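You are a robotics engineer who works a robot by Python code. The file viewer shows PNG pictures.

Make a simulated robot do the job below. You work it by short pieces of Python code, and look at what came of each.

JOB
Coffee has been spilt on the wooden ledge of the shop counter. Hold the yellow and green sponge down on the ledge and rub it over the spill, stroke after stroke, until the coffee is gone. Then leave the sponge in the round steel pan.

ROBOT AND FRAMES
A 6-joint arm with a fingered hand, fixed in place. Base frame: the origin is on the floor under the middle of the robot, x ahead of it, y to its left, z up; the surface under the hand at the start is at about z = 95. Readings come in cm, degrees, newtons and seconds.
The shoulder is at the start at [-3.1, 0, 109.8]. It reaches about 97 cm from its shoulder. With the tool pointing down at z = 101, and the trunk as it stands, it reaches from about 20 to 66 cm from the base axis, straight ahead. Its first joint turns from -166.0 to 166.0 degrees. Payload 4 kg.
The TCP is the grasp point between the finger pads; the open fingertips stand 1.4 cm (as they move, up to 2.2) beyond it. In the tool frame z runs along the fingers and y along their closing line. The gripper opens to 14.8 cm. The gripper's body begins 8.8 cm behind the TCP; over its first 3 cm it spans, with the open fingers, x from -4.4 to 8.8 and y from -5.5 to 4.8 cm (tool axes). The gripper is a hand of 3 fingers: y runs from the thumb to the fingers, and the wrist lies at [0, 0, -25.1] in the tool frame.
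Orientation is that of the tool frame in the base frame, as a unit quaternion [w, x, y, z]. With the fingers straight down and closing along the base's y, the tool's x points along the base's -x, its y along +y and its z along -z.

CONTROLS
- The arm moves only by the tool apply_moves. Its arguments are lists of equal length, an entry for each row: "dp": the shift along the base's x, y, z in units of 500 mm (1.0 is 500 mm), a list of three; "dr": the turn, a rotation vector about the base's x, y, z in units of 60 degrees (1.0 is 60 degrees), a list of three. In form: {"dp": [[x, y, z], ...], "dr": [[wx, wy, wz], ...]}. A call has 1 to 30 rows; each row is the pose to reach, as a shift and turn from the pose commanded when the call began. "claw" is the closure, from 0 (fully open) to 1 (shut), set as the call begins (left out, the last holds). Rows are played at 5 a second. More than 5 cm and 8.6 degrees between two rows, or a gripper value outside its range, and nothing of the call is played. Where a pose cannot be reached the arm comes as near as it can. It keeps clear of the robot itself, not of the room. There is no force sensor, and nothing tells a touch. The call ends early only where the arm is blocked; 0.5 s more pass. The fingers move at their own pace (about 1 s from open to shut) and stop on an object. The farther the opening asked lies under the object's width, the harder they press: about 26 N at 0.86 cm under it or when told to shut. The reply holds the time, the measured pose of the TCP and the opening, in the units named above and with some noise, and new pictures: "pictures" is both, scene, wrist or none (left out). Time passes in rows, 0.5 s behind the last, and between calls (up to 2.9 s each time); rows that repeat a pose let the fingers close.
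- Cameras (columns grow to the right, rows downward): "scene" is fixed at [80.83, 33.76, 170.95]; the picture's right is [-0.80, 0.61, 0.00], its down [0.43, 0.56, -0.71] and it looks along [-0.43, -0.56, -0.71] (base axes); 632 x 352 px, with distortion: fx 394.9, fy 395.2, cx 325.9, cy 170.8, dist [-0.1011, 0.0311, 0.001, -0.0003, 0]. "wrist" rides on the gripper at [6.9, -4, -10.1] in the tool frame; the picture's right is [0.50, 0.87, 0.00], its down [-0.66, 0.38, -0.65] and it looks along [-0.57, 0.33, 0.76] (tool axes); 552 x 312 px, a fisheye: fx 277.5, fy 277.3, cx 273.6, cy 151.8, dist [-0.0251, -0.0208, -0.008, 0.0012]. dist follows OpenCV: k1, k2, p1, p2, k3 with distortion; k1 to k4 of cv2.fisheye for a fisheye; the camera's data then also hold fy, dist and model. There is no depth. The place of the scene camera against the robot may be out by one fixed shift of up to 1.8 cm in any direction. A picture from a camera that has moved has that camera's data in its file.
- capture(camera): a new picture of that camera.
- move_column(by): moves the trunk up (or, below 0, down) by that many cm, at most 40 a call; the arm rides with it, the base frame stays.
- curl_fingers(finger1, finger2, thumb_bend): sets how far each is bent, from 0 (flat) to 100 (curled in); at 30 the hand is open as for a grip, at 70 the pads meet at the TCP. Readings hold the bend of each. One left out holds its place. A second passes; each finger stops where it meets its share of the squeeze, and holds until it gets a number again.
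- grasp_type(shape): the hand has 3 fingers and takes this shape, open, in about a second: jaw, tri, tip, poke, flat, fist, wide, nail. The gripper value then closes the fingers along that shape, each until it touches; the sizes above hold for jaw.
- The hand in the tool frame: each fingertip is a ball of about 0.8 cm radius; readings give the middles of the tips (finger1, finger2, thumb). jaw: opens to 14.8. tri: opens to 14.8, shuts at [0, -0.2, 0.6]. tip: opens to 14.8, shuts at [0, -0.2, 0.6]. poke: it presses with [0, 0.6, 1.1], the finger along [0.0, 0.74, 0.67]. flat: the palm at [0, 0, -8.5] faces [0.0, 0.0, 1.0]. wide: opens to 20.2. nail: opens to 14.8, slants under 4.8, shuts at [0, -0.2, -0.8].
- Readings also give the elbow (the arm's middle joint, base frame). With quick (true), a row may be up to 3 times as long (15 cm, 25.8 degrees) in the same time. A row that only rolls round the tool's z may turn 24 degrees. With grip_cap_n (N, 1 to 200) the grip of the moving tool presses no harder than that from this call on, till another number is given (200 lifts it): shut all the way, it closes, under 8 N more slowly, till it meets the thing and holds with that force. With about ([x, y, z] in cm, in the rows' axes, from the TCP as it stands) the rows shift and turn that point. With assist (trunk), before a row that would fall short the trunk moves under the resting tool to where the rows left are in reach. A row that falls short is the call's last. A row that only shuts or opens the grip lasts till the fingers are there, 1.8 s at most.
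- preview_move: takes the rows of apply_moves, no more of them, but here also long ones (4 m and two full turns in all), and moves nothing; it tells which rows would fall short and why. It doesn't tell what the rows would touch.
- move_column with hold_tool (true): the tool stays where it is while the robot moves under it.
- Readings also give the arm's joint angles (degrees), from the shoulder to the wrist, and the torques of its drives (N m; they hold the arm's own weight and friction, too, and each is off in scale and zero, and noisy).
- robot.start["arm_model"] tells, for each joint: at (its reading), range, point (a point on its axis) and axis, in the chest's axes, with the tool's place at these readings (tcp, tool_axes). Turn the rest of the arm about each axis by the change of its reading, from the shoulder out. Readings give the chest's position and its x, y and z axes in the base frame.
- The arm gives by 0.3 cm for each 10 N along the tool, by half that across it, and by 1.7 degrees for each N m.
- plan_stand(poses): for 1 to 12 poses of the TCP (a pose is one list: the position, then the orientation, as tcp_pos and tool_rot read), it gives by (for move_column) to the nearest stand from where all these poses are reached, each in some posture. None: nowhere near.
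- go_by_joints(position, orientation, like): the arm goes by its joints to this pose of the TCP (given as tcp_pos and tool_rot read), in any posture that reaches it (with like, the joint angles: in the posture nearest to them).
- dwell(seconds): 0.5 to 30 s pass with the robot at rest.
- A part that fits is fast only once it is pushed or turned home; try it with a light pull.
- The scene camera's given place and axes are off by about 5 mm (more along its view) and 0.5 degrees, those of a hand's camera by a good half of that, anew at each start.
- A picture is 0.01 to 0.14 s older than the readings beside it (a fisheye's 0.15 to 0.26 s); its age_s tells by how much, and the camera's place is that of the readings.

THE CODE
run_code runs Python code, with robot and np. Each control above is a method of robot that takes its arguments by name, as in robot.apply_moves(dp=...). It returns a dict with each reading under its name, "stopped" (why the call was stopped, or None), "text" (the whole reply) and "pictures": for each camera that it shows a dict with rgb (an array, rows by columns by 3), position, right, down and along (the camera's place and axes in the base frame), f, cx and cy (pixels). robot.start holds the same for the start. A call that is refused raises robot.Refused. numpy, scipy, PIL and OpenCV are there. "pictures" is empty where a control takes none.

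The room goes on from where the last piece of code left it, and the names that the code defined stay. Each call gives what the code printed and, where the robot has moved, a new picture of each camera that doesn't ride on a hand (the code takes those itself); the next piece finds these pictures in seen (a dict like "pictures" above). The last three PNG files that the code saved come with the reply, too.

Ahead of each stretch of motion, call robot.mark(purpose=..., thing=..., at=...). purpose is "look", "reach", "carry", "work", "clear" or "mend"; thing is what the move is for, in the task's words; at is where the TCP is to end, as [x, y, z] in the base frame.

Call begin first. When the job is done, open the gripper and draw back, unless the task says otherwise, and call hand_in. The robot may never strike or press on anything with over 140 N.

Request:
begin()

```text
The code runs in /workdir/runs/start0.
time: 0.0
tcp_pos: [28.41, -34.91, 121.24]
tool_rot: [0.0, -0.001, 1.0, 0.001]
width: 14.78
shape: jaw
bend: [30.0, 30.0, 30.0]
fingertips: [[7.11, 4.17, 0.59], [-7.09, 4.08, 0.58], [0.01, -8.16, 0.64]]
joint angles: [53.9, 7.8, 0.0, 81.4, 7.2, 85.6, -144.2]
joint torques: [1.27, -13.86, -0.49, -6.95, -0.07, -0.02, 0.01]
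elbow: [7.94, -7.13, 145.26]
trunk travel left (down, up): [-25.0, 6.7]
chest position: [-6.08, -0.04, 110.34]
chest axes: [[0.988, 0.0004, -0.1542], [-0.0004, 1.0, 0.0], [0.1542, 0.0001, 0.988]]
at 0 s; pictures: scene
```

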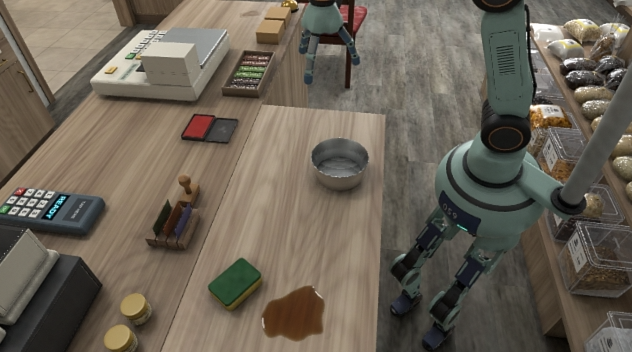

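```python
import json, cv2
from PIL import Image
for k,v in robot.start.items():
    if k!='pictures': print(k, v)
print({k:{kk:(vv if kk!='rgb' else vv.shape) for kk,vv in v.items()} for k,v in robot.start['pictures'].items()})
s=robot.capture(camera='scene'); w=robot.capture(camera='wrist')
print(s['text']); print(w['text'])
S0=s['pictures']['scene']; W0=w['pictures']['wrist']
print({k:v for k,v in W0.items() if k!='rgb'})
Image.fromarray(S0['rgb']).resize((1896,1056),Image.LANCZOS).save('s.png')
Image.fromarray(W0['rgb']).resize((1104,624),Image.LANCZOS).save('w.png')
```

```text
stopped None
text time: 0.0
tcp_pos: [28.41, -34.91, 121.24]
tool_rot: [0.0, -0.001, 1.0, 0.001]
width: 14.78
shape: jaw
bend: [30.0, 30.0, 30.0]
fingertips: [[7.11, 4.17, 0.59], [-7.09, 4.08, 0.58], [0.01, -8.16, 0.64]]
joint angles: [53.9, 7.8, 0.0, 81.4, 7.2, 85.6, -144.2]
joint torques: [1.27, -13.86, -0.49, -6.95, -0.07, -0.02, 0.01]
elbow: [7.94, -7.13, 145.26]
trunk travel left (down, up): [-25.0, 6.7]
chest position: [-6.08, -0.04, 110.34]
chest axes: [[0.988, 0.0004, -0.1542], [-0.0004, 1.0, 0.0], [0.1542, 0.0001, 0.988]]
time 0.0
tcp_pos [28.41, -34.91, 121.24]
tool_rot [0.0, -0.001, 1.0, 0.001]
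width 14.78
shape jaw
bend [30.0, 30.0, 30.0]
fingertips [[7.11, 4.17, 0.59], [-7.09, 4.08, 0.58], [0.01, -8.16, 0.64]]
joint angles [53.9, 7.8, 0.0, 81.4, 7.2, 85.6, -144.2]
joint torques [1.27, -13.86, -0.49, -6.95, -0.07, -0.02, 0.01]
elbow [7.94, -7.13, 145.26]
trunk travel left (down, up) [-25.0, 6.7]
chest position [-6.08, -0.04, 110.34]
chest axes [[0.988, 0.0004, -0.1542], [-0.0004, 1.0, 0.0], [0.1542, 0.0001, 0.988]]
arm_model {'at': [53.94, 7.79, 0.0, 81.42, 7.2, 85.55, -144.2], 'range': [[-164.0, 164.0], [-84.0, 118.0], [0.0, 0.0], [2.0, 147.0], [-164.0, 164.0], [-115.0, 115.0], [-172.0, 172.0]], 'point': [[3.0, 0.0, -16.75], [3.0, 0.0, 0.0], [3.9, -1.23, 11.13], [8.21, -7.15, 36.58], [14.68, -16.05, 40.53], [28.52, -35.04, 40.85], [29.6, -35.04, 33.94]], 'axis': [[0.0, 0.0, -1.0], [0.8084, 0.5886, 0.0], [0.0, 0.0, 0.0], [0.8084, 0.5886, 0.0], [0.5886, -0.8083, 0.0137], [0.801, 0.5854, 0.1253], [0.1546, -0.0001, -0.988]], 'slides': [False, False, False, False, False, False, False], 'tcp': [32.39, -35.05, 16.09], 'tool_axes': [[-0.988, -0.0005, -0.1546], [-0.0005, 1.0, -0.0002], [0.1546, -0.0001, -0.988]]}
{'scene': {'position': array([ 80.83,  33.76, 170.95]), 'right': array([-0.7954,  0.6061,  0.    ]), 'down': array([ 0.4286,  0.5625, -0.7071]), 'along': array([-0.4286, -0.5624, -0.7072]), 'f': 394.9, 'cx': 325.9, 'cy': 170.8, 'fy': 395.2, 'dist': array([-0.1011,  0.0311,  0.001 , -0.0003,  0.    ]), 'model': 'radial', 'age_s': 0.08, 'rgb': (352, 632, 3)}, 'wrist': {'position': array([ 21.63, -39.01, 131.32]), 'right': array([-5.009e-01,  8.655e-01, -7.000e-04]), 'down': array([0.6547, 0.3795, 0.6537]), 'along': array([ 0.566 ,  0.327 , -0.7567]), 'f': 277.5, 'cx': 273.6, 'cy': 151.8, 'fy': 277.3, 'dist': array([-0.0251, -0.0208, -0.008 ,  0.0012]), 'model':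 'fisheye', 'age_s': 0.194, 'rgb': (312, 552, 3)}}
taken
taken
{'position': array([ 21.63, -39.01, 131.32]), 'right': array([-5.009e-01,  8.655e-01, -7.000e-04]), 'down': array([0.6547, 0.3795, 0.6537]), 'along': array([ 0.566 ,  0.327 , -0.7567]), 'f': 277.5, 'cx': 273.6, 'cy': 151.8, 'fy': 277.3, 'dist': array([-0.0251, -0.0208, -0.008 ,  0.0012]), 'model': 'fisheye', 'age_s': 0.194}
at 0 s; pictures: s.png, w.png
```

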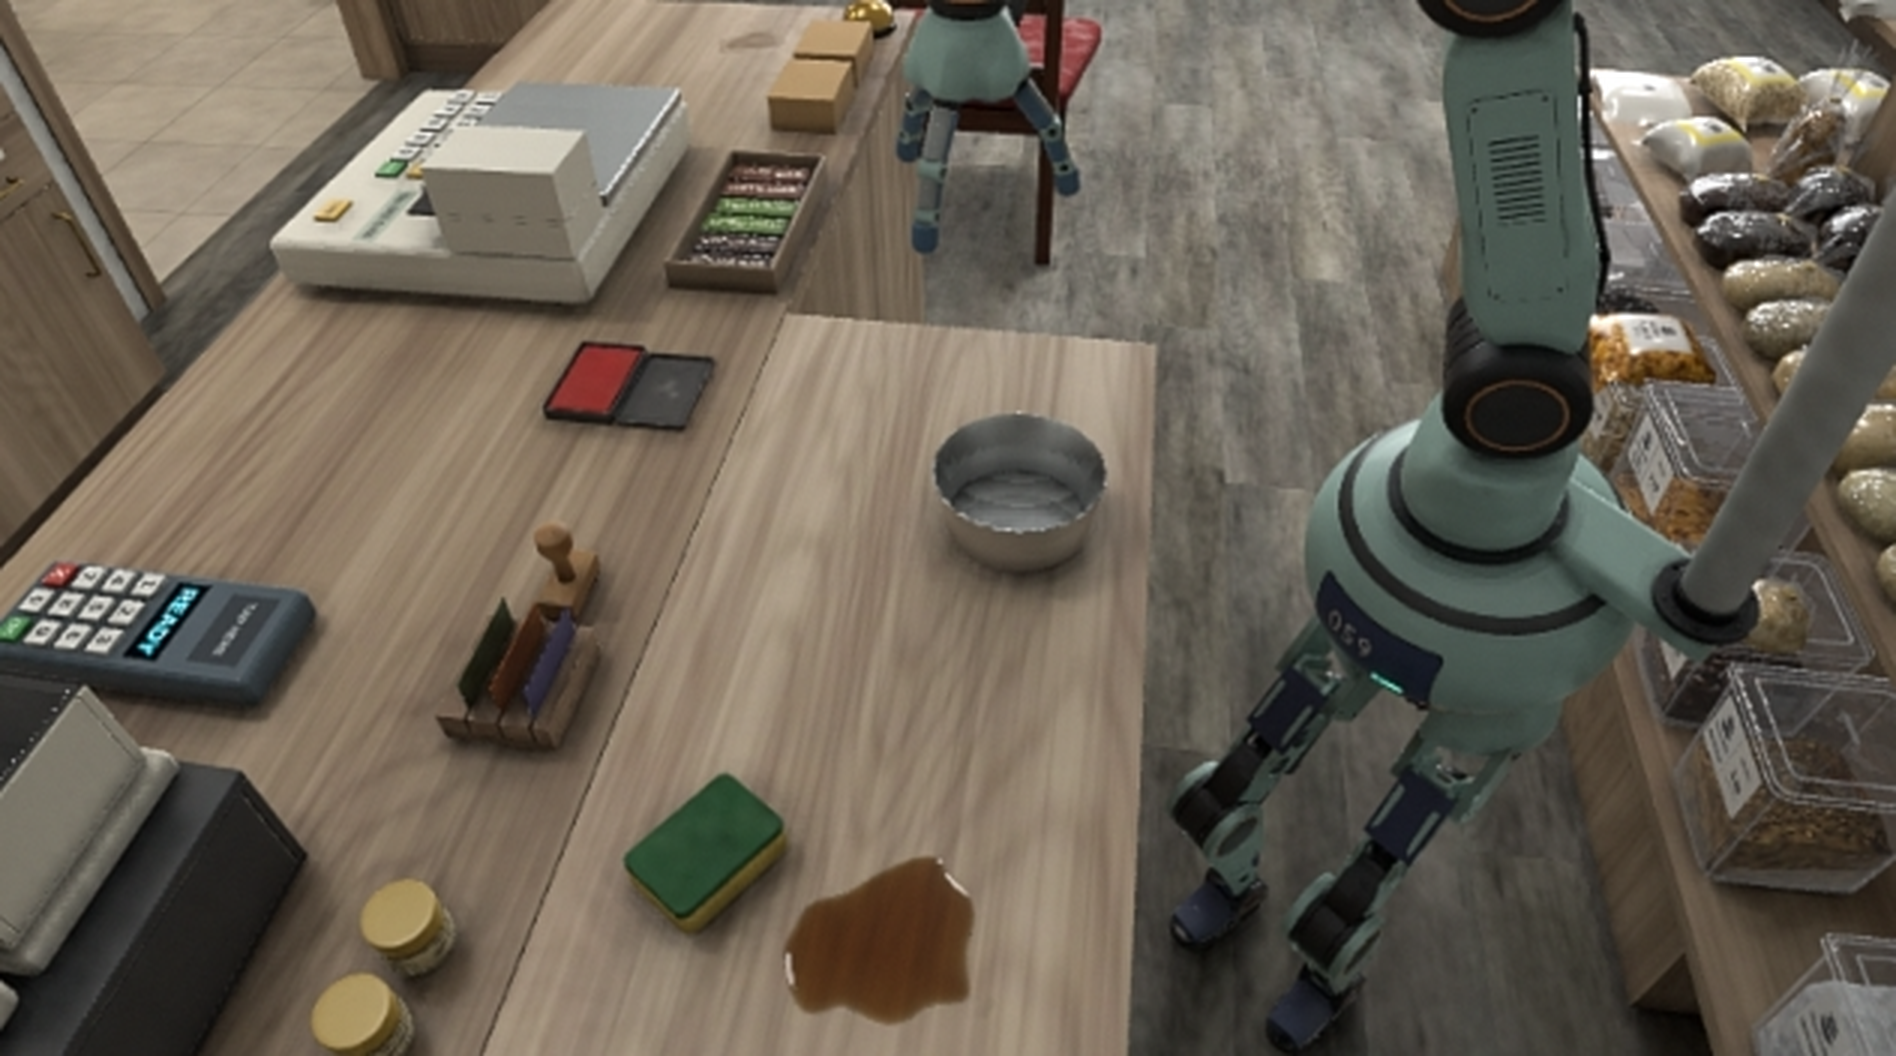

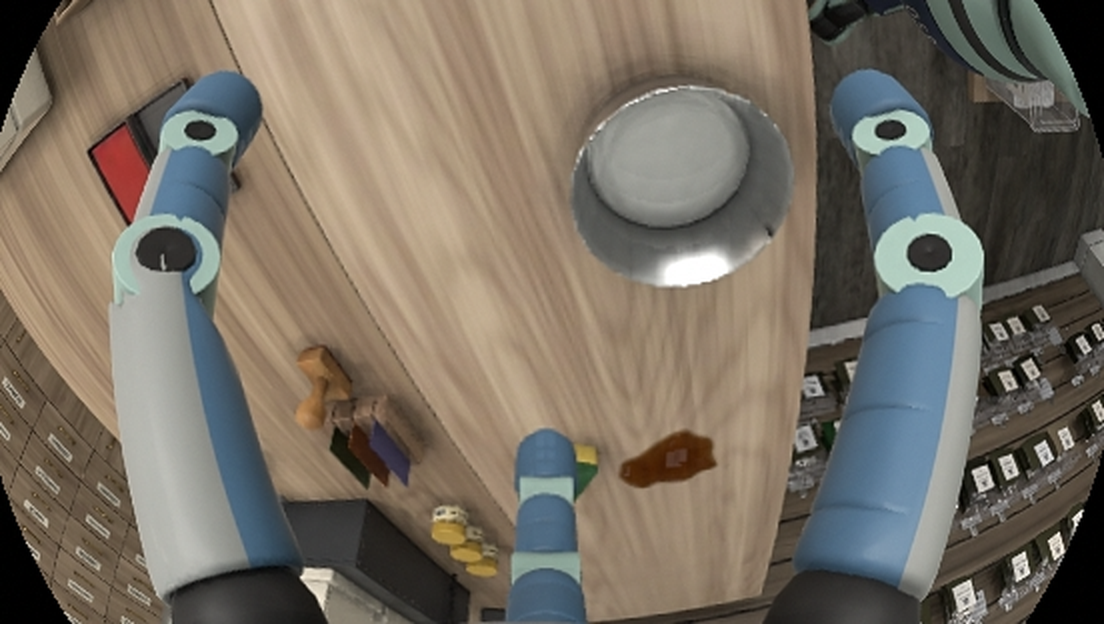

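```python
from scipy.spatial.transform import Rotation as Rot
def Kof(c): return np.array([[c['f'],0,c['cx']],[0,c.get('fy',c['f']),c['cy']],[0,0,1.]])
def Rc(c): return np.array([c['right'],c['down'],c['along']],float).T
def ray(c,uv):
    uv=np.array(uv,float).reshape(-1,1,2)
    if c['model']=='fisheye': n=cv2.fisheye.undistortPoints(uv,Kof(c),np.array(c['dist'],float))
    else: n=cv2.undistortPointsIter(uv,Kof(c),np.array(c['dist'],float),None,None,(3,100,1e-9))
    n=n.reshape(-1,2); d=np.c_[n,np.ones(len(n))]@Rc(c).T
    return d/np.linalg.norm(d,axis=1)[:,None]
def onz(c,uv,z):
    d=ray(c,uv); p=np.array(c['position'],float)
    return p+d*((z-p[2])/d[:,2])[:,None]
def proj(c,P):
    P=(np.array(P,float).reshape(-1,3)-c['position'])@Rc(c)
    if c['model']=='fisheye':
        r=np.hypot(P[:,0],P[:,1]); th=np.arctan2(r,P[:,2]); k=c['dist']
        td=th*(1+k[0]*th**2+k[1]*th**4+k[2]*th**6+k[3]*th**8)
        return np.c_[c['f']*td*P[:,0]/r+c['cx'],c['fy']*td*P[:,1]/r+c['cy']]
    return cv2.projectPoints(P.reshape(-1,1,3),np.zeros(3),np.zeros(3),Kof(c),np.array(c['dist'],float))[0].reshape(-1,2)
def tri(cs,uvs):
    A=np.zeros((3,3));b=np.zeros(3);L=[]
    for c,uv in zip(cs,uvs):
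        d=ray(c,uv)[0];M=np.eye(3)-np.outer(d,d);A+=M;b+=M@c['position'];L.append((M,c['position']))
    x=np.linalg.solve(A,b);return x,[np.linalg.norm(M@(x-p)) for M,p in L]
def crop(c,x0,y0,x1,y1,k,name):
    im=Image.fromarray(c['rgb'][y0:y1,x0:x1]).resize(((x1-x0)*k,(y1-y0)*k),Image.BICUBIC); im.save(name); return im
def ortho(c,z,x0,x1,y0,y1,ppc=20):
    # picture: up = +x, left = +y
    xs=np.arange(x1,x0,-1/ppc); ys=np.arange(y1,y0,-1/ppc)
    X,Y=np.meshgrid(xs,ys,indexing='ij')
    uv=proj(c,np.c_[X.ravel(),Y.ravel(),np.full(X.size,z)]).reshape(X.shape+(2,)).astype(np.float32)
    im=cv2.remap(c['rgb'],uv[...,0],uv[...,1],cv2.INTER_CUBIC)
    return im
def grid(im,x0,x1,y0,y1,ppc,step=5):
    im=im.copy()
    for x in range(int(np.ceil(x0/step)*step),int(x1)+1,step):
        r=int((x1-x)*ppc); cv2.line(im,(0,r),(12,r),(255,255,0),1); cv2.putText(im,str(x),(14,r+4),0,0.4,(255,255,0),1)
        for y in range(int(np.ceil(y0/step)*step),int(y1)+1,step):
            cv2.drawMarker(im,(int((y1-y)*ppc),r),(0,255,255),0,5,1)
    for y in range(int(np.ceil(y0/step)*step),int(y1)+1,step):
        cv2.putText(im,str(y),(int((y1-y)*ppc)-8,12),0,0.4,(255,255,0),1)
    return im
np.set_printoptions(precision=2,suppress=True)
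a=grid(ortho(S0,95,10,75,-55,40,12),10,75,-55,40,12); b=grid(ortho(W0,95,10,75,-55,40,12),10,75,-55,40,12)
Image.fromarray(a).save('o1.png');Image.fromarray(b).save('o2.png')
crop(S0,195,240,345,350,9,'c.png')
```

```text
at 0 s; pictures: o1.png, o2.png, c.png
```

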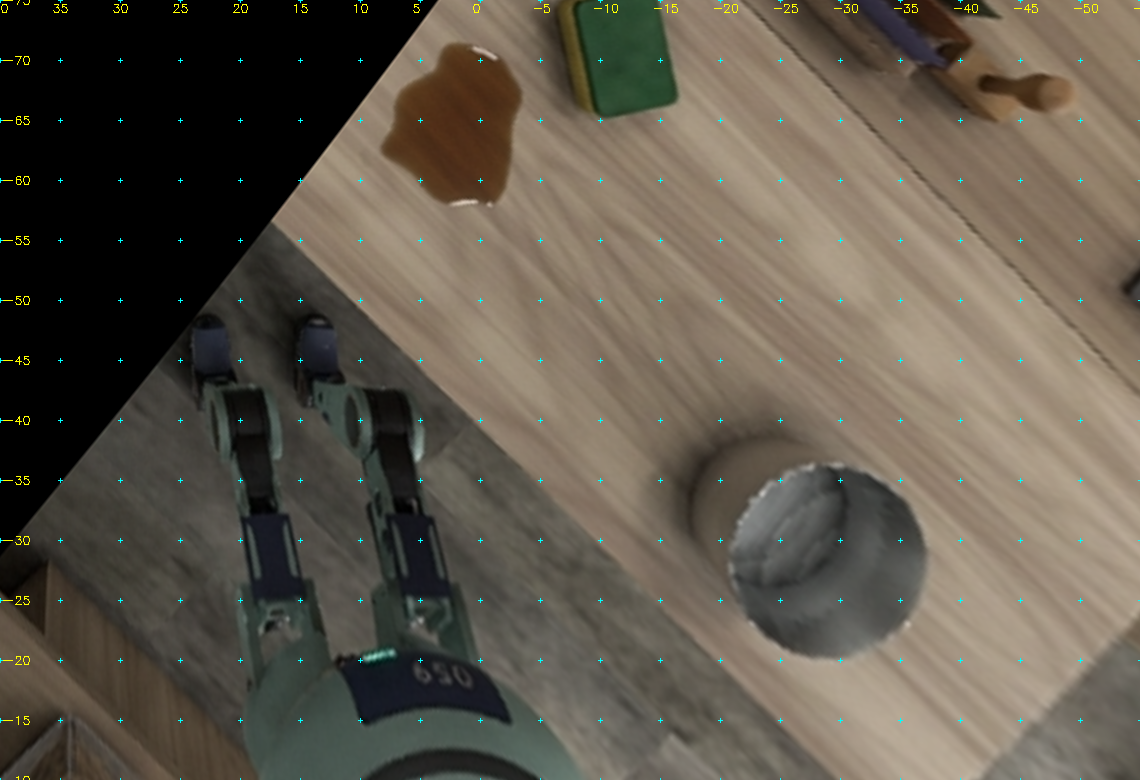

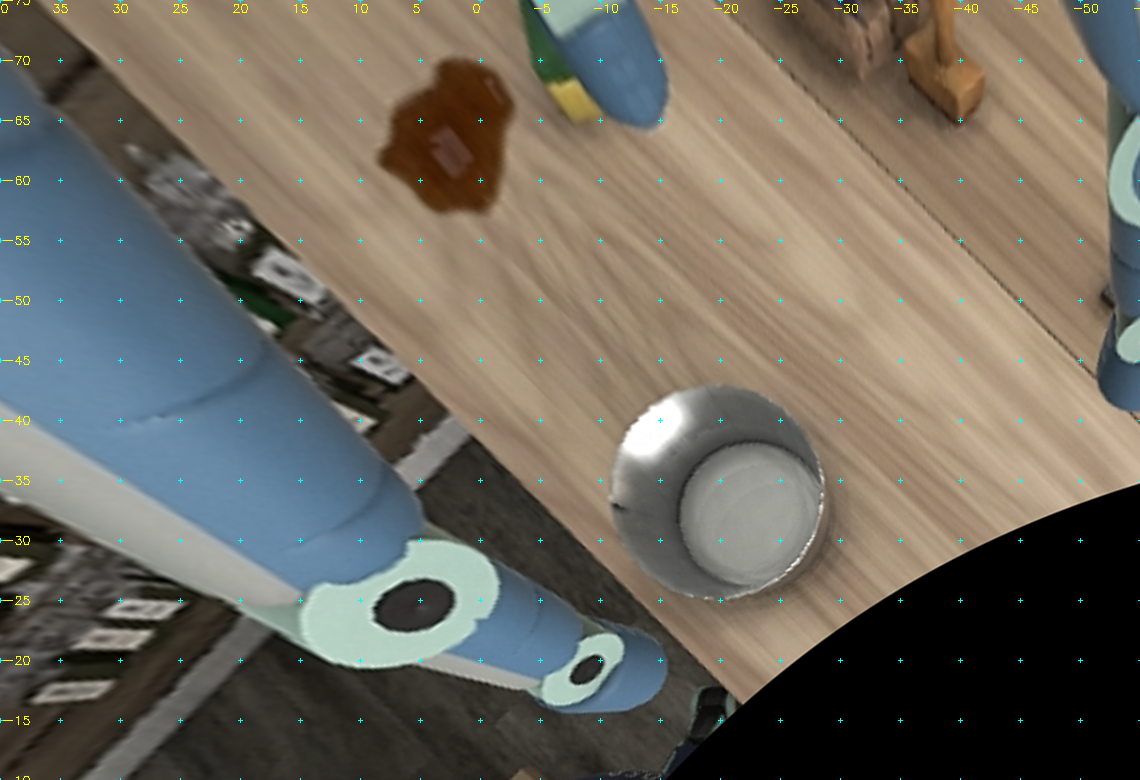

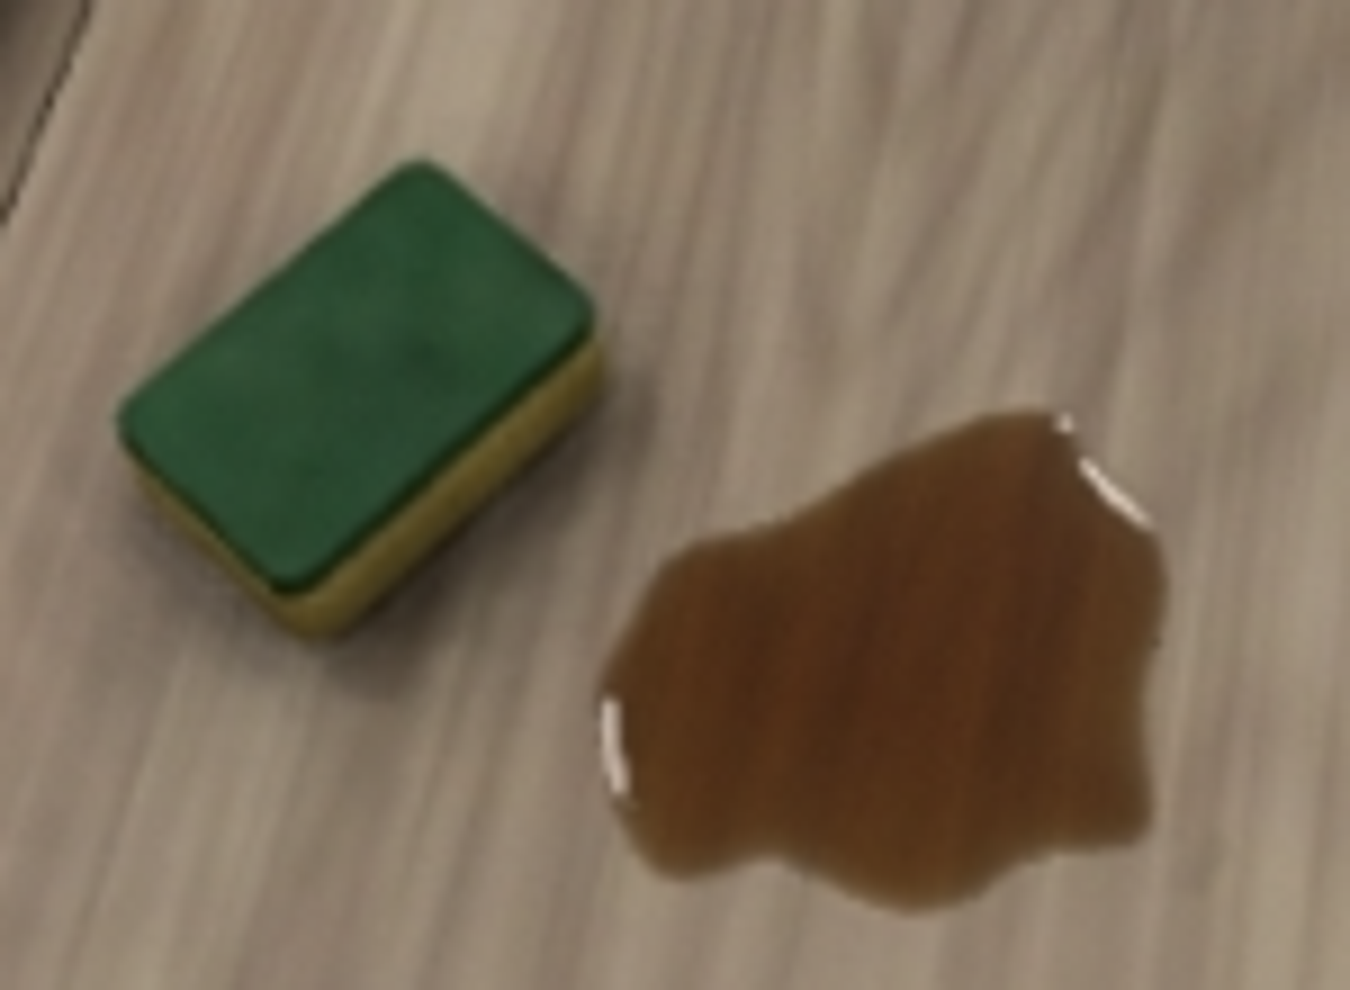

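```python
def cp(p,x0,y0,k): p=np.array(p,float); return (p+0.5)/k-0.5+[x0,y0]
top=cp([(420,148),(606,305),(285,597),(108,422)],195,240,9)
for z in (97.5,98,98.5,99):
    P=onz(S0,top,z); print(z,P[:,:2].tolist().__repr__()[:0],P.mean(0),[round(np.linalg.norm(P[i]-P[(i+1)%4]),2) for i in range(4)], P[2], np.degrees(np.arctan2(*(P[2]-P[1]+P[3]-P[0])[[1,0]])))
print(onz(S0,cp([(320,655),(612,385)],195,240,9),95))
# pan rim
rimS=np.array([(935,472),(1020,413),(1106,475),(1020,532),(960,432),(1085,437),(1080,516),(962,515)])/3
rimW=np.array([(571,190),(680,86),(793,175),(685,286),(600,122),(760,112),(765,246),(600,255)])/2
def circ(P):
    A=np.c_[2*P[:,:2],np.ones(len(P))];s=np.linalg.lstsq(A,(P[:,:2]**2).sum(1),rcond=None)[0];return s[:2],np.sqrt(s[2]+s[0]**2+s[1]**2)
for z in (99,100,101,102,103): print(z,circ(onz(S0,rimS-.33,z)),circ(onz(W0,rimW-.25,z)))
def quat(R): q=Rot.from_matrix(R).as_quat(); return [q[3],q[0],q[1],q[2]]
Rdown=np.diag([-1.,1,-1])
def Rz(a): return Rot.from_euler('z',a,degrees=True).as_matrix()
for yaw in (10,190,100,-80):
    q=quat(Rz(yaw)@Rdown)
    try:
        r=robot.plan_stand(poses=[[71,-10,97]+q,[71,-10,106]+q,[73,2,97]+q,[56,2,97]+q,[64,9,97]+q])
        print(yaw,r['text'])
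    except Exception as e: print(e)
```

```text
97.5  [ 70.92 -10.71  97.5 ] [np.float64(6.56), np.float64(9.73), np.float64(6.4), np.float64(9.65)] [75.01 -6.51 97.5 ] 12.62784941793637
98  [ 70.99 -10.4   98.  ] [np.float64(6.52), np.float64(9.67), np.float64(6.35), np.float64(9.59)] [75.05 -6.24 98.  ] 12.627849417936373
98.5  [ 71.06 -10.1   98.5 ] [np.float64(6.48), np.float64(9.6), np.float64(6.31), np.float64(9.52)] [75.09 -5.97 98.5 ] 12.627849417936364
99  [71.12 -9.8  99.  ] [np.float64(6.43), np.float64(9.54), np.float64(6.27), np.float64(9.46)] [75.13 -5.69 99.  ] 12.627849417936334
[[74.84 -6.16 95.  ]
 [65.98 -8.06 95.  ]]
99 (array([ 30.95, -25.55]), np.float64(7.635759030266109)) (array([ 32.6 , -21.79]), np.float64(7.8823333500217245))
100 (array([ 31.64, -24.73]), np.float64(7.529633122965781)) (array([ 32.26, -22.32]), np.float64(7.638449273597774))
101 (array([ 32.34, -23.9 ]), np.float64(7.423507215665178)) (array([ 31.92, -22.86]), np.float64(7.394565197173869))
102 (array([ 33.03, -23.08]), np.float64(7.317381308364706)) (array([ 31.58, -23.39]), np.float64(7.150681120749968))
103 (array([ 33.72, -22.26]), np.float64(7.211255401064357)) (array([ 31.24, -23.92]), np.float64(6.906797044325922))
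10 by: None
190 by: None
100 by: None
-80 by: None
at 0 s; pictures: scene
```

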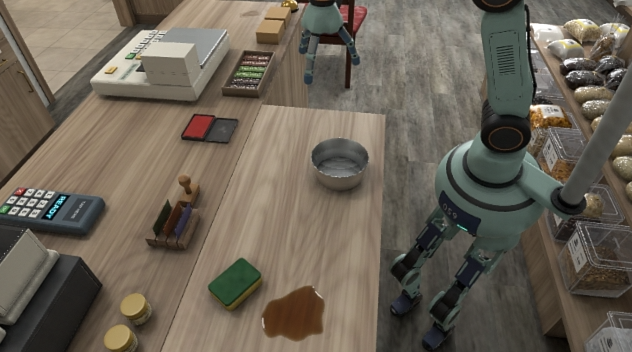

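```python
def Ry(a): return Rot.from_euler('y',a,degrees=True).as_matrix()
def Rx(a): return Rot.from_euler('x',a,degrees=True).as_matrix()
for x in (64,66,68,70,72,74):
    out=[]
    for tilt in (0,5,10,15,20,25):
        q=quat(Rz(12)@Ry(-tilt)@Rdown)
        r=robot.plan_stand(poses=[[x,-10,97]+q]); out.append(r['text'])
    print(x,out)
print(r)
```

```text
64 ['by: None', 'by: 0.0', 'by: 0.0', 'by: 0.0', 'by: 0.0', 'by: 0.0']
66 ['by: None', 'by: None', 'by: 0.0', 'by: 0.0', 'by: 0.0', 'by: 0.0']
68 ['by: None', 'by: None', 'by: 0.0', 'by: 0.0', 'by: 0.0', 'by: 0.0']
70 ['by: None', 'by: None', 'by: None', 'by: 0.0', 'by: 0.0', 'by: 0.0']
72 ['by: None', 'by: None', 'by: None', 'by: None', 'by: 0.0', 'by: 0.0']
74 ['by: None', 'by: None', 'by: None', 'by: None', 'by: None', 'by: 0.0']
{'stopped': None, 'text': 'by: 0.0', 'by': 0.0, 'pictures': {}}
at 0 s; pictures: scene
```

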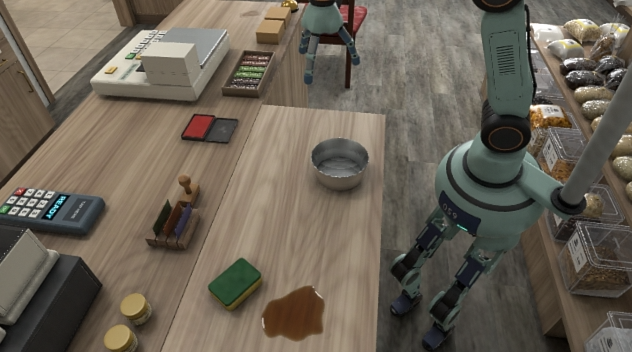

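```python
def Rq(q): return Rot.from_quat([q[1],q[2],q[3],q[0]]).as_matrix()
cur_p=np.array(robot.start['tcp_pos'],float); cur_R=Rdown.copy()
def rows(poses,p0=None,R0=None):
    p0=cur_p if p0 is None else p0; R0=cur_R if R0 is None else R0
    dp=[((np.array(p)-p0)/50).tolist() for p,R in poses]
    dr=[(Rot.from_matrix(R@R0.T).as_rotvec(degrees=True)/60).tolist() for p,R in poses]
    return dict(dp=dp,dr=dr)
for tilt in (6,8,10,12,14):
    R=Rz(12.6)@Ry(-tilt)@Rdown
    r=robot.preview_move(**rows([([60,-11,110],R),([70.2,-8.2,98.4],R)]))
    print(tilt,r['text'])
for x in np.arange(66,72,0.5):
    print(x,robot.plan_stand(poses=[[x,-8.2,98.4]+quat(Rz(12.6)@Ry(-12)@Rdown)])['text'],end='; ')
```

```text
6 every row is in reach
fingertips at the last pose, as now bent (base frame): [[62.5, -5.9, 97.0], [76.3, -2.8, 98.5], [72.1, -16.3, 97.8]]
8 every row is in reach
fingertips at the last pose, as now bent (base frame): [[62.6, -5.9, 96.8], [76.3, -2.8, 98.7], [72.1, -16.3, 97.8]]
10 every row is in reach
fingertips at the last pose, as now bent (base frame): [[62.6, -5.8, 96.5], [76.3, -2.8, 99.0], [72.1, -16.3, 97.8]]
12 every row is in reach
fingertips at the last pose, as now bent (base frame): [[62.7, -5.8, 96.3], [76.2, -2.8, 99.2], [72.1, -16.3, 97.8]]
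14 every row is in reach
fingertips at the last pose, as now bent (base frame): [[62.8, -5.8, 96.0], [76.2, -2.8, 99.5], [72.2, -16.3, 97.8]]
66.0 by: 0.0; 66.5 by: 0.0; 67.0 by: 0.0; 67.5 by: 0.0; 68.0 by: 0.0; 68.5 by: 0.0; 69.0 by: None; 69.5 by: None; 70.0 by: None; 70.5 by: None; 71.0 by: None; 71.5 by: None;
at 0 s; pictures: scene
```

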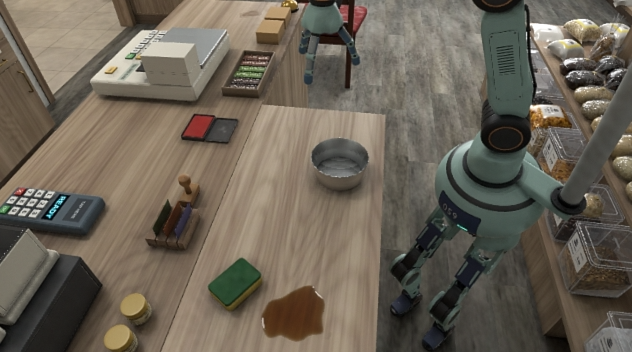

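```python
for tilt in (0,2,4):
    R=Rz(12.6)@Ry(-tilt)@Rdown
    r=robot.preview_move(**rows([([60,-11,110],R),([70.2,-8.2,98.4],R)]))
    print(tilt,r['text'])
R=Rz(12.6)@Ry(-12)@Rdown
for x in (71,72,73,74,76):
    r=robot.preview_move(**rows([([60,-11,110],R),([x,-8.2,98.4],R)]))
    print(x,r['text'])
print(r.keys())
from scipy.optimize import least_squares
AM=robot.start['arm_model']
def fk(q,chest_p=None,chest_ax=None,full=False):
    chest_p=np.array(robot.start['chest position'] if chest_p is None else chest_p); C=np.array(robot.start['chest axes'] if chest_ax is None else chest_ax).T
    T=np.eye(4); pts=[];axs=[]
    for i in range(7):
        a=np.array(AM['axis'][i]);p=np.array(AM['point'][i])
        pts.append(chest_p+C@(T[:3,:3]@p+T[:3,3])); axs.append(C@T[:3,:3]@a)
        if np.linalg.norm(a)<.5: continue
        R=Rot.from_rotvec(a/np.linalg.norm(a)*np.radians(q[i]-AM['at'][i])).as_matrix()
        M=np.eye(4);M[:3,:3]=R;M[:3,3]=p-R@p;T=T@M
    P=chest_p+C@(T[:3,:3]@AM['tcp']+T[:3,3]); R=C@T[:3,:3]@np.array(AM['tool_axes']).T
    return (P,R,np.array(pts),np.array(axs)) if full else (P,R)
print(fk(AM['at']))
def ik(p,R,q0=None):
    q0=np.array(AM['at'] if q0 is None else q0,float)
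    def f(q):
        P,RR=fk(q);return np.r_[P-p,Rot.from_matrix(RR@R.T).as_rotvec()*30,q[2]]
    s=least_squares(f,q0);return s.x,np.abs(s.fun).max()
for tilt in (6,8,10,12,14,16):
    print(tilt,ik(np.array([70.2,-8.2,98.4]),Rz(12.6)@Ry(-tilt)@Rdown,[5,50,0,40,0,80,-170]))
```

```text
0 would fall short: row 2 (row 2: the arm is stretched; short by 5.5 cm and 0.0 degrees; no clear posture reaches the last pose from here; it does with the tool turned by [7.0, -29.0, 0.0] degrees about the base axes; with assist the robot looks for a place from which the rows are in reach)
fingertips at the last pose, as now bent (base frame): [[62.4, -5.9, 97.7], [76.3, -2.8, 97.7], [72.0, -16.3, 97.7]]
2 would fall short: row 2 (row 2: the arm is stretched; short by 3.5 cm and 0.0 degrees; the last pose is in reach with the trunk moved by 5.0 cm; with assist the robot looks for a place from which the rows are in reach)
fingertips at the last pose, as now bent (base frame): [[62.4, -5.9, 97.5], [76.3, -2.8, 98.0], [72.0, -16.3, 97.7]]
4 would fall short: row 2 (row 2: the arm is stretched; short by 1.8 cm and 0.0 degrees; the last pose is in reach with the trunk moved by 5.0 cm; with assist the robot looks for a place from which the rows are in reach)
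fingertips at the last pose, as now bent (base frame): [[62.5, -5.9, 97.2], [76.3, -2.8, 98.2], [72.1, -16.3, 97.7]]
71 every row is in reach
fingertips at the last pose, as now bent (base frame): [[63.5, -5.8, 96.3], [77.0, -2.8, 99.2], [72.9, -16.3, 97.8]]
72 every row is in reach
fingertips at the last pose, as now bent (base frame): [[64.5, -5.8, 96.3], [78.0, -2.8, 99.2], [73.9, -16.3, 97.8]]
73 would fall short: row 2 (row 2: the arm is stretched; short by 0.6 cm and 0.0 degrees; the last pose is in reach with the trunk moved by 5.0 cm; with assist the robot looks for a place from which the rows are in reach)
fingertips at the last pose, as now bent (base frame): [[65.5, -5.8, 96.3], [79.0, -2.8, 99.2], [74.9, -16.3, 97.8]]
74 would fall short: row 2 (row 2: the arm is stretched; short by 2.2 cm and 0.0 degrees; the last pose is in reach with the trunk moved by 5.0 cm; with assist the robot looks for a place from which the rows are in reach)
fingertips at the last pose, as now bent (base frame): [[66.5, -5.8, 96.3], [80.0, -2.8, 99.2], [75.9, -16.3, 97.8]]
76 would fall short: row 2 (row 2: the arm is stretched; short by 5.0 cm and 0.0 degrees; no clear posture reaches the last pose from here; it does with the tool turned by [7.0, -29.0, 0.0] degrees about the base axes; with assist the robot looks for a place from which the rows are in reach)
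fingertips at the last pose, as now bent (base frame): [[68.5, -5.8, 96.3], [82.0, -2.8, 99.2], [77.9, -16.3, 97.8]]
dict_keys(['stopped', 'text', 'would fall short', 'fingertips at the last pose, as now bent (base frame)', 'pictures'])
(array([ 28.42, -35.08, 121.24]), array([[-1., -0.,  0.],
       [-0.,  1., -0.],
       [-0., -0., -1.]]))
6 (array([   7.36,   64.71,   -0.  ,   12.07,    3.17,   88.62, -109.7 ]), np.float64(0.09125976426906846))
8 (array([   7.6 ,   57.22,   -0.  ,   27.62,    3.98,   78.86, -110.53]), np.float64(1.1084466677857563e-12))
10 (array([   7.85,   53.5 ,   -0.  ,   35.36,    4.87,   73.  , -111.28]), np.float64(5.384492851590039e-11))
12 (array([   8.11,   50.75,   -0.  ,   41.12,    5.84,   68.16, -112.11]), np.float64(6.919265160831856e-11))
14 (array([   8.37,   48.5 ,   -0.  ,   45.92,    6.91,   63.82, -113.05]), np.float64(2.8066438062523957e-11))
16 (array([   8.63,   46.56,   -0.  ,   50.13,    8.09,   59.77, -114.1 ]), np.float64(8.526512829121202e-12))
at 0 s; pictures: scene
```

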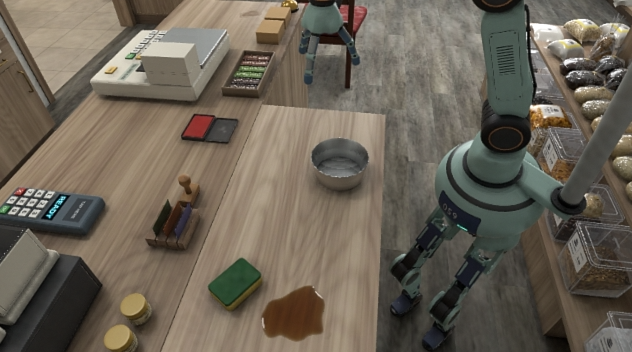

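```python
from scipy.spatial.transform import Slerp
LOG=[]
def ease(n): t=np.arange(1,n+1)/n; return 0.5*t+0.5*(0.5-0.5*np.cos(np.pi*t)) if n>2 else t
def line(p1,R1,n,p0=None,R0=None,e=True):
    p0=cur_p if p0 is None else np.array(p0,float); R0=cur_R if R0 is None else R0
    s=Slerp([0,1],Rot.from_matrix([R0,R1])); ts=ease(n) if e else np.arange(1,n+1)/n
    return [(p0+(np.array(p1,float)-p0)*t,s(min(t,1)).as_matrix()) for t in ts]
def go(poses,show=True,**kw):
    global cur_p,cur_R,last
    r=robot.apply_moves(**rows(poses),**kw); last=r
    cur_p=np.array(poses[-1][0],float); cur_R=poses[-1][1].copy(); LOG.append((cur_p.copy(),cur_R.copy(),r))
    if show:
        print(r['text']); print('cmd',cur_p,'err',np.array(r['tcp_pos'])-cur_p,'rot err',Rot.from_matrix(Rq(r['tool_rot'])@cur_R.T).as_rotvec(degrees=True))
    if r['stopped']: print('STOPPED',r['stopped'])
    return r
RG=Rz(12.6)@Ry(-11)@Rdown
pre=np.array([65.5,-9.2,106.0])
path=line(pre,RG,14)
print(robot.preview_move(**rows(path))['text'])
robot.mark(purpose='reach',thing='yellow and green sponge',at=[70.2,-8.2,98.4])
r=go(path,claw=0.12)
W1=robot.capture(camera='wrist')['pictures']['wrist']; S1=robot.capture(camera='scene')['pictures']['scene']
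Image.fromarray(W1['rgb']).resize((1656,936),Image.LANCZOS).save('w.png')
print({k:v for k,v in W1.items() if k!='rgb'})
```

```text
every row is in reach
fingertips at the last pose, as now bent (base frame): [[57.9, -6.8, 104.0], [71.5, -3.8, 106.7], [67.4, -17.3, 105.4]]
time: 3.3
tcp_pos: [65.65, -9.34, 105.8]
tool_rot: [0.093, -0.111, 0.989, 0.011]
width: 12.97
shape: jaw
bend: [35.0, 35.0, 36.0]
fingertips: [[6.26, 3.64, 0.71], [-6.34, 3.71, 0.58], [0.02, -7.38, 0.6]]
joint angles: [9.8, 38.8, 0.0, 51.8, 6.0, 70.8, -113.7]
joint torques: [0.7, -23.26, -0.39, -7.11, 0.1, -0.24, -0.02]
elbow: [26.93, -4.45, 132.26]
joints allow a turn about the tool's z of: [280.0, -50.0]
trunk travel left (down, up): [-25.0, 6.7]
chest position: [-6.1, -0.05, 110.33]
chest axes: [[0.9881, 0.0, -0.154], [0.0, 1.0, 0.0001], [0.154, -0.0001, 0.9881]]
cmd [ 65.5  -9.2 106. ] err [ 0.15 -0.14 -0.2 ] rot err [0.01 0.26 0.21]
{'position': array([ 57.96, -15.09, 114.42]), 'right': array([-0.67,  0.74, -0.09]), 'down': array([0.42, 0.48, 0.77]), 'along': array([ 0.61,  0.47, -0.64]), 'f': 277.5, 'cx': 273.6, 'cy': 151.8, 'fy': 277.3, 'dist': array([-0.03, -0.02, -0.01,  0.  ]), 'model': 'fisheye', 'age_s': 0.182}
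at 3 s; pictures: scene, w.png
```

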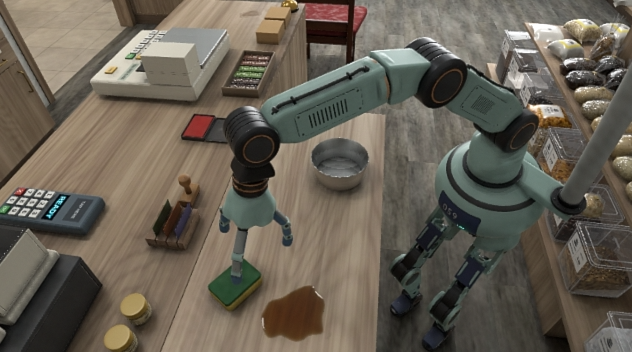

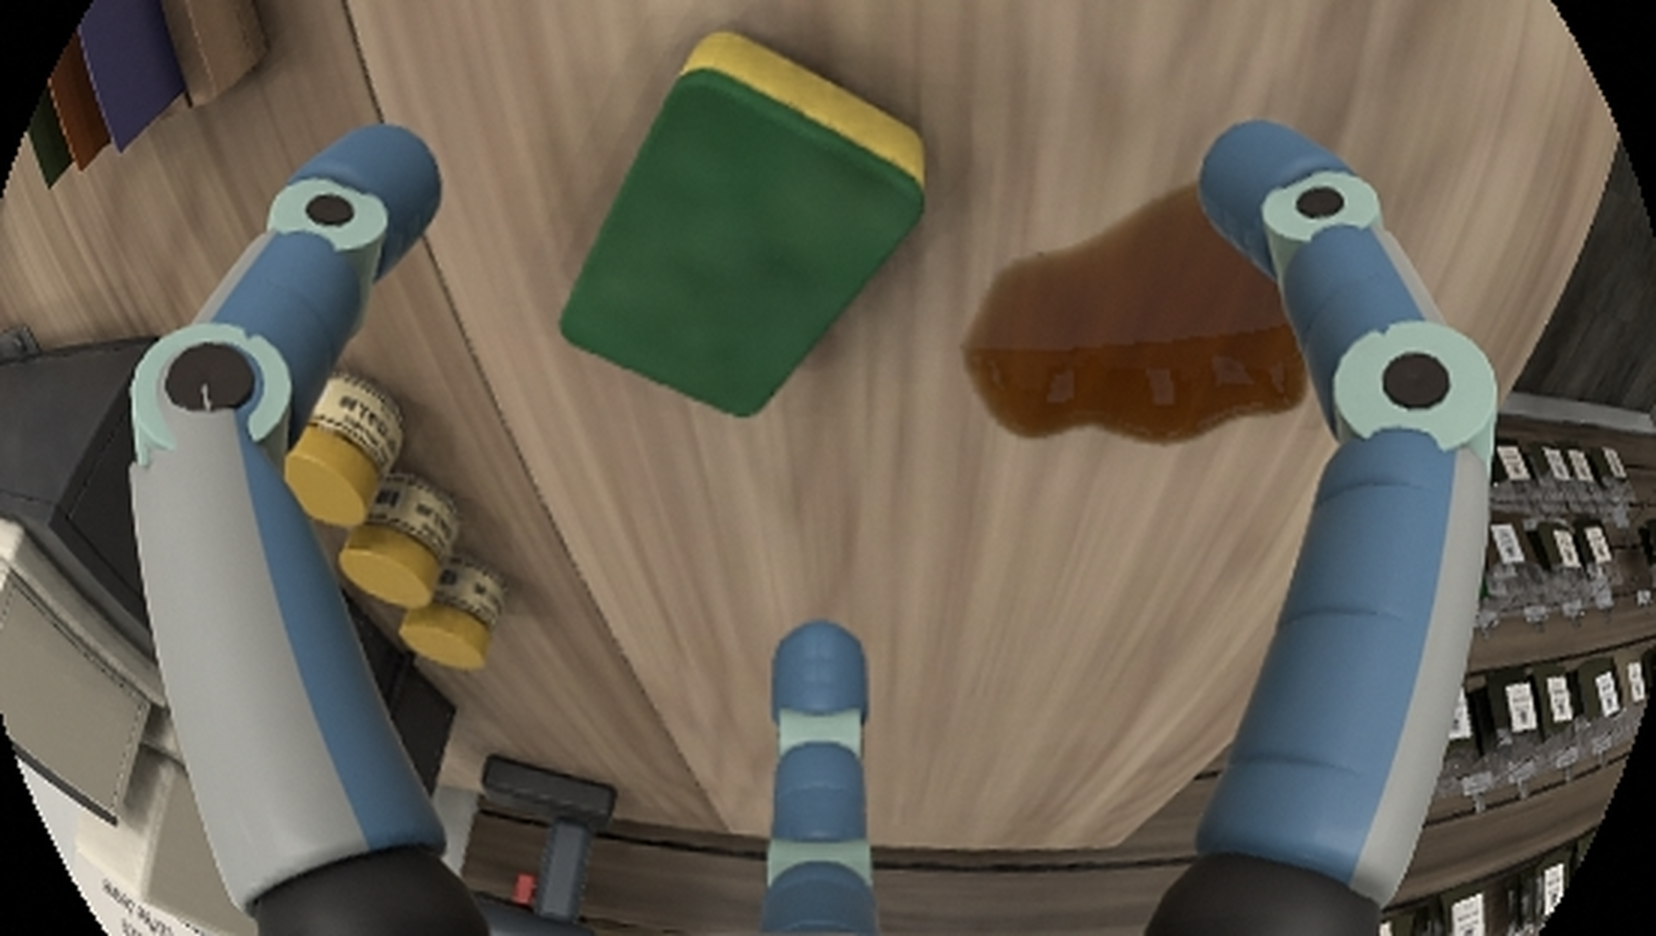

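```python
def masks(c):
    im=cv2.resize(c['rgb'],None,fx=4,fy=4,interpolation=cv2.INTER_CUBIC).astype(float)
    r,g,b=im[...,0],im[...,1],im[...,2]
    green=(g>r*1.15)&(g>b*1.2)
    cof=(r>b*1.9)&(r>g*1.35)
    return green,cof
def contour(m,seed):
    n,l=cv2.connectedComponents(m.astype(np.uint8)); k=l[int(seed[1]*4),int(seed[0]*4)]
    cs,_=cv2.findContours((l==k).astype(np.uint8),cv2.RETR_EXTERNAL,cv2.CHAIN_APPROX_NONE)
    c=max(cs,key=len)[:,0,:].astype(float); return (c+0.5)/4-0.5
gW=contour(masks(W1)[0],(245,80)); gS=contour(masks(S0)[0],(235,281))
for z in (97.5,98,98.5,99):
    for nm,c,g in (('W',W1,gW),('S',S0,gS)):
        P=onz(c,g,z)[:,:2].astype(np.float32); print(z,nm,np.round(np.hstack(cv2.minAreaRect(P)),2))
# spill features in three views
for z in (94.5,95,95.5):
    ims=[grid(ortho(c,z,54,80,-18,12,20),54,80,-18,12,20) for c in (S0,W0,W1)]
    Image.fromarray(np.hstack(ims)).save(f'o{z}.png')
```

```text
97.5 W [70.45 -9.36 10.05  6.7  11.91]
97.5 S [ 70.97 -10.57   9.69   6.81  11.78]
98 W [70.08 -9.53  9.75  6.51 11.91]
98 S [ 71.03 -10.26   9.63   6.76  11.78]
98.5 W [69.71 -9.7   9.45  6.31 11.91]
98.5 S [71.1  -9.96  9.56  6.72 11.78]
99 W [69.34 -9.87  9.15  6.11 11.91]
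99 S [71.17 -9.66  9.49  6.67 11.78]
at 3 s; pictures: o94.5.png, o95.png, o95.5.png
```

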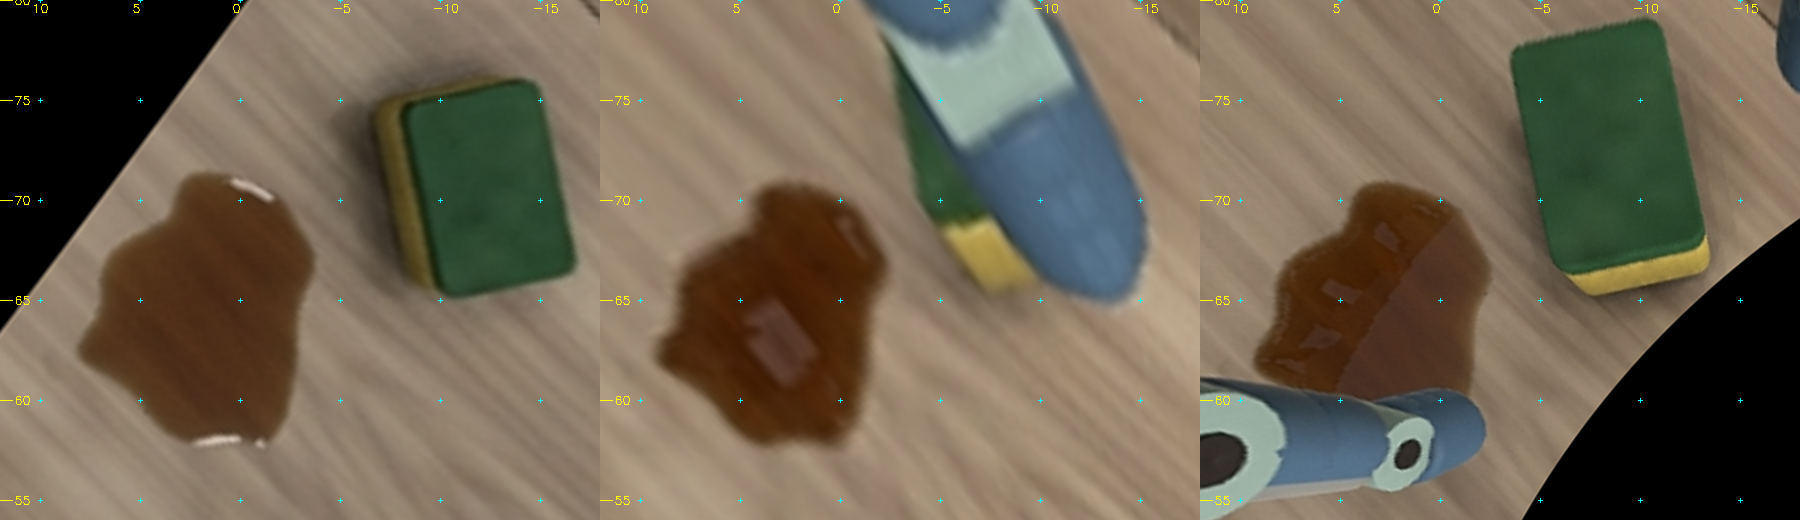

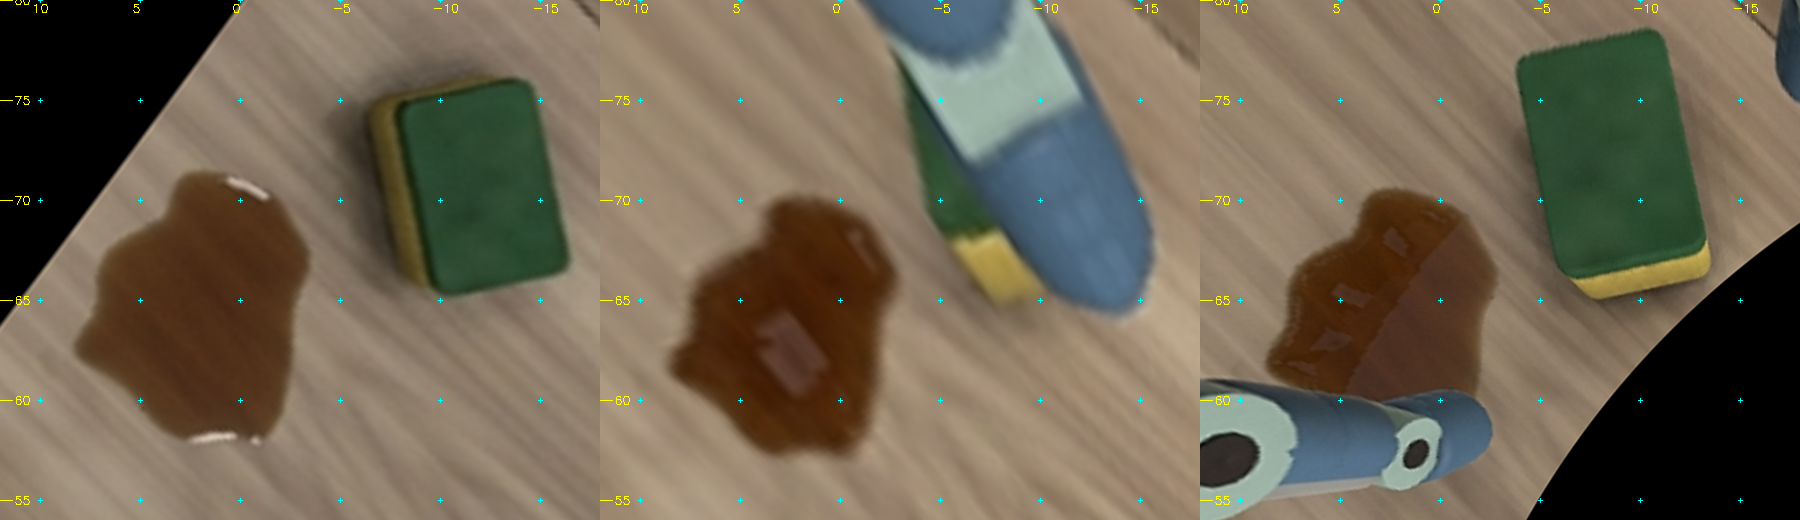

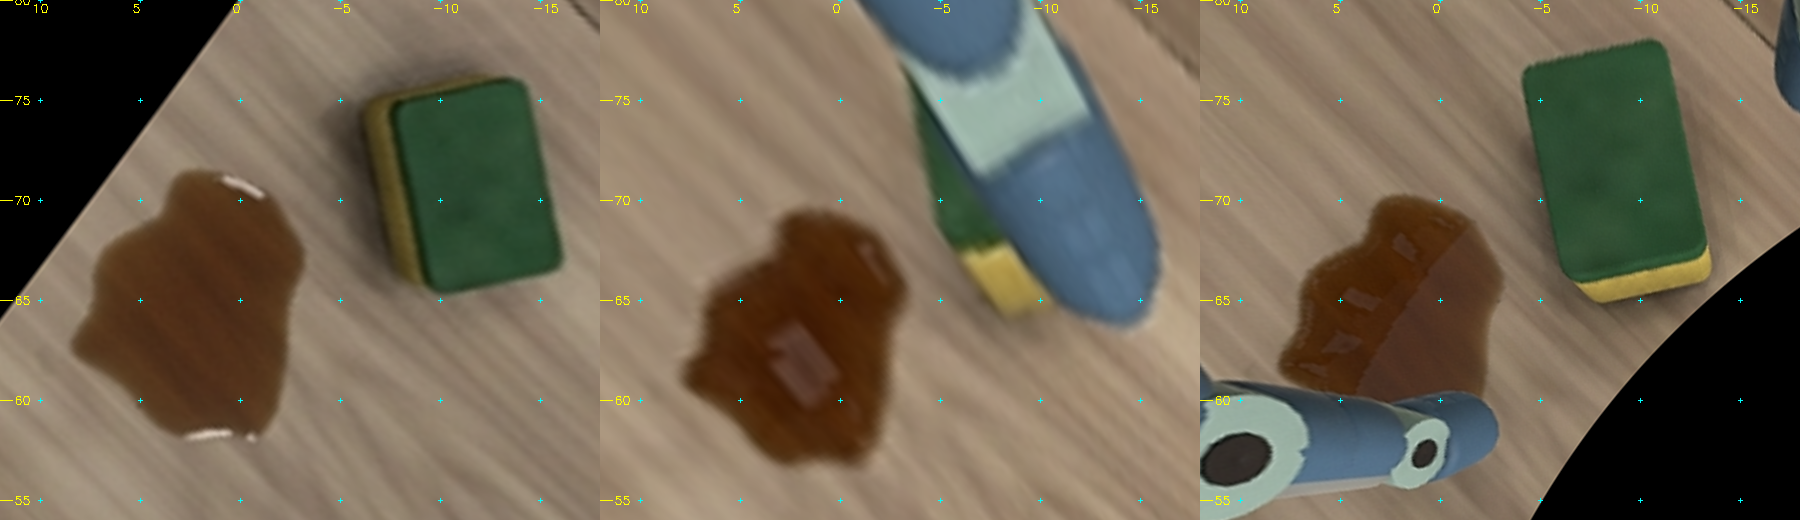

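```python
def tips_base(r): return np.array(r['tcp_pos'])+np.array(r['fingertips'])@Rq(r['tool_rot']).T
def box(c,yaw,z0=95,h=3.05,L=9.5,Wd=6.45):
    pts=np.array([[sx*L/2,sy*Wd/2,zz] for zz in (0,h) for sx,sy in ((1,1),(1,-1),(-1,-1),(-1,1))])
    return pts@Rz(yaw).T+[c[0],c[1],z0]
def drawbox(im,cam,B,k,off=(0,0),col=(255,0,0)):
    E=[(0,1),(1,2),(2,3),(3,0),(4,5),(5,6),(6,7),(7,4),(0,4),(1,5),(2,6),(3,7)]
    for a,b in E:
        p=(proj(cam,np.linspace(B[a],B[b],10))-off+0.5)*k-0.5
        cv2.polylines(im,[np.round(p).astype(np.int32)],False,col,1)
def drawtips(im,cam,T,k,off=(0,0),rad=0.8):
    for t in T:
        p=(proj(cam,t)[0]-off+0.5)*k-0.5; d=np.linalg.norm(t-cam['position'])
        cv2.circle(im,tuple(np.round(p).astype(int).tolist()),int(round(cam['f']*rad/d*k)),(255,255,0),1)
im=np.array(Image.fromarray(W1['rgb']).resize((1656,936),Image.LANCZOS))
drawbox(im,W1,box((70.25,-9.5),11.9),3); drawtips(im,W1,tips_base(r),3)
Image.fromarray(im).save('w.png')
im=np.array(crop(S1,195,190,345,320,8,'c.png')); drawtips(im,S1,tips_base(r),8,(195,190)); drawbox(im,S1,box((70.25,-9.5),11.9),8,(195,190)); Image.fromarray(im).save('c.png')
```

```text
at 3 s; pictures: w.png, c.png
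```

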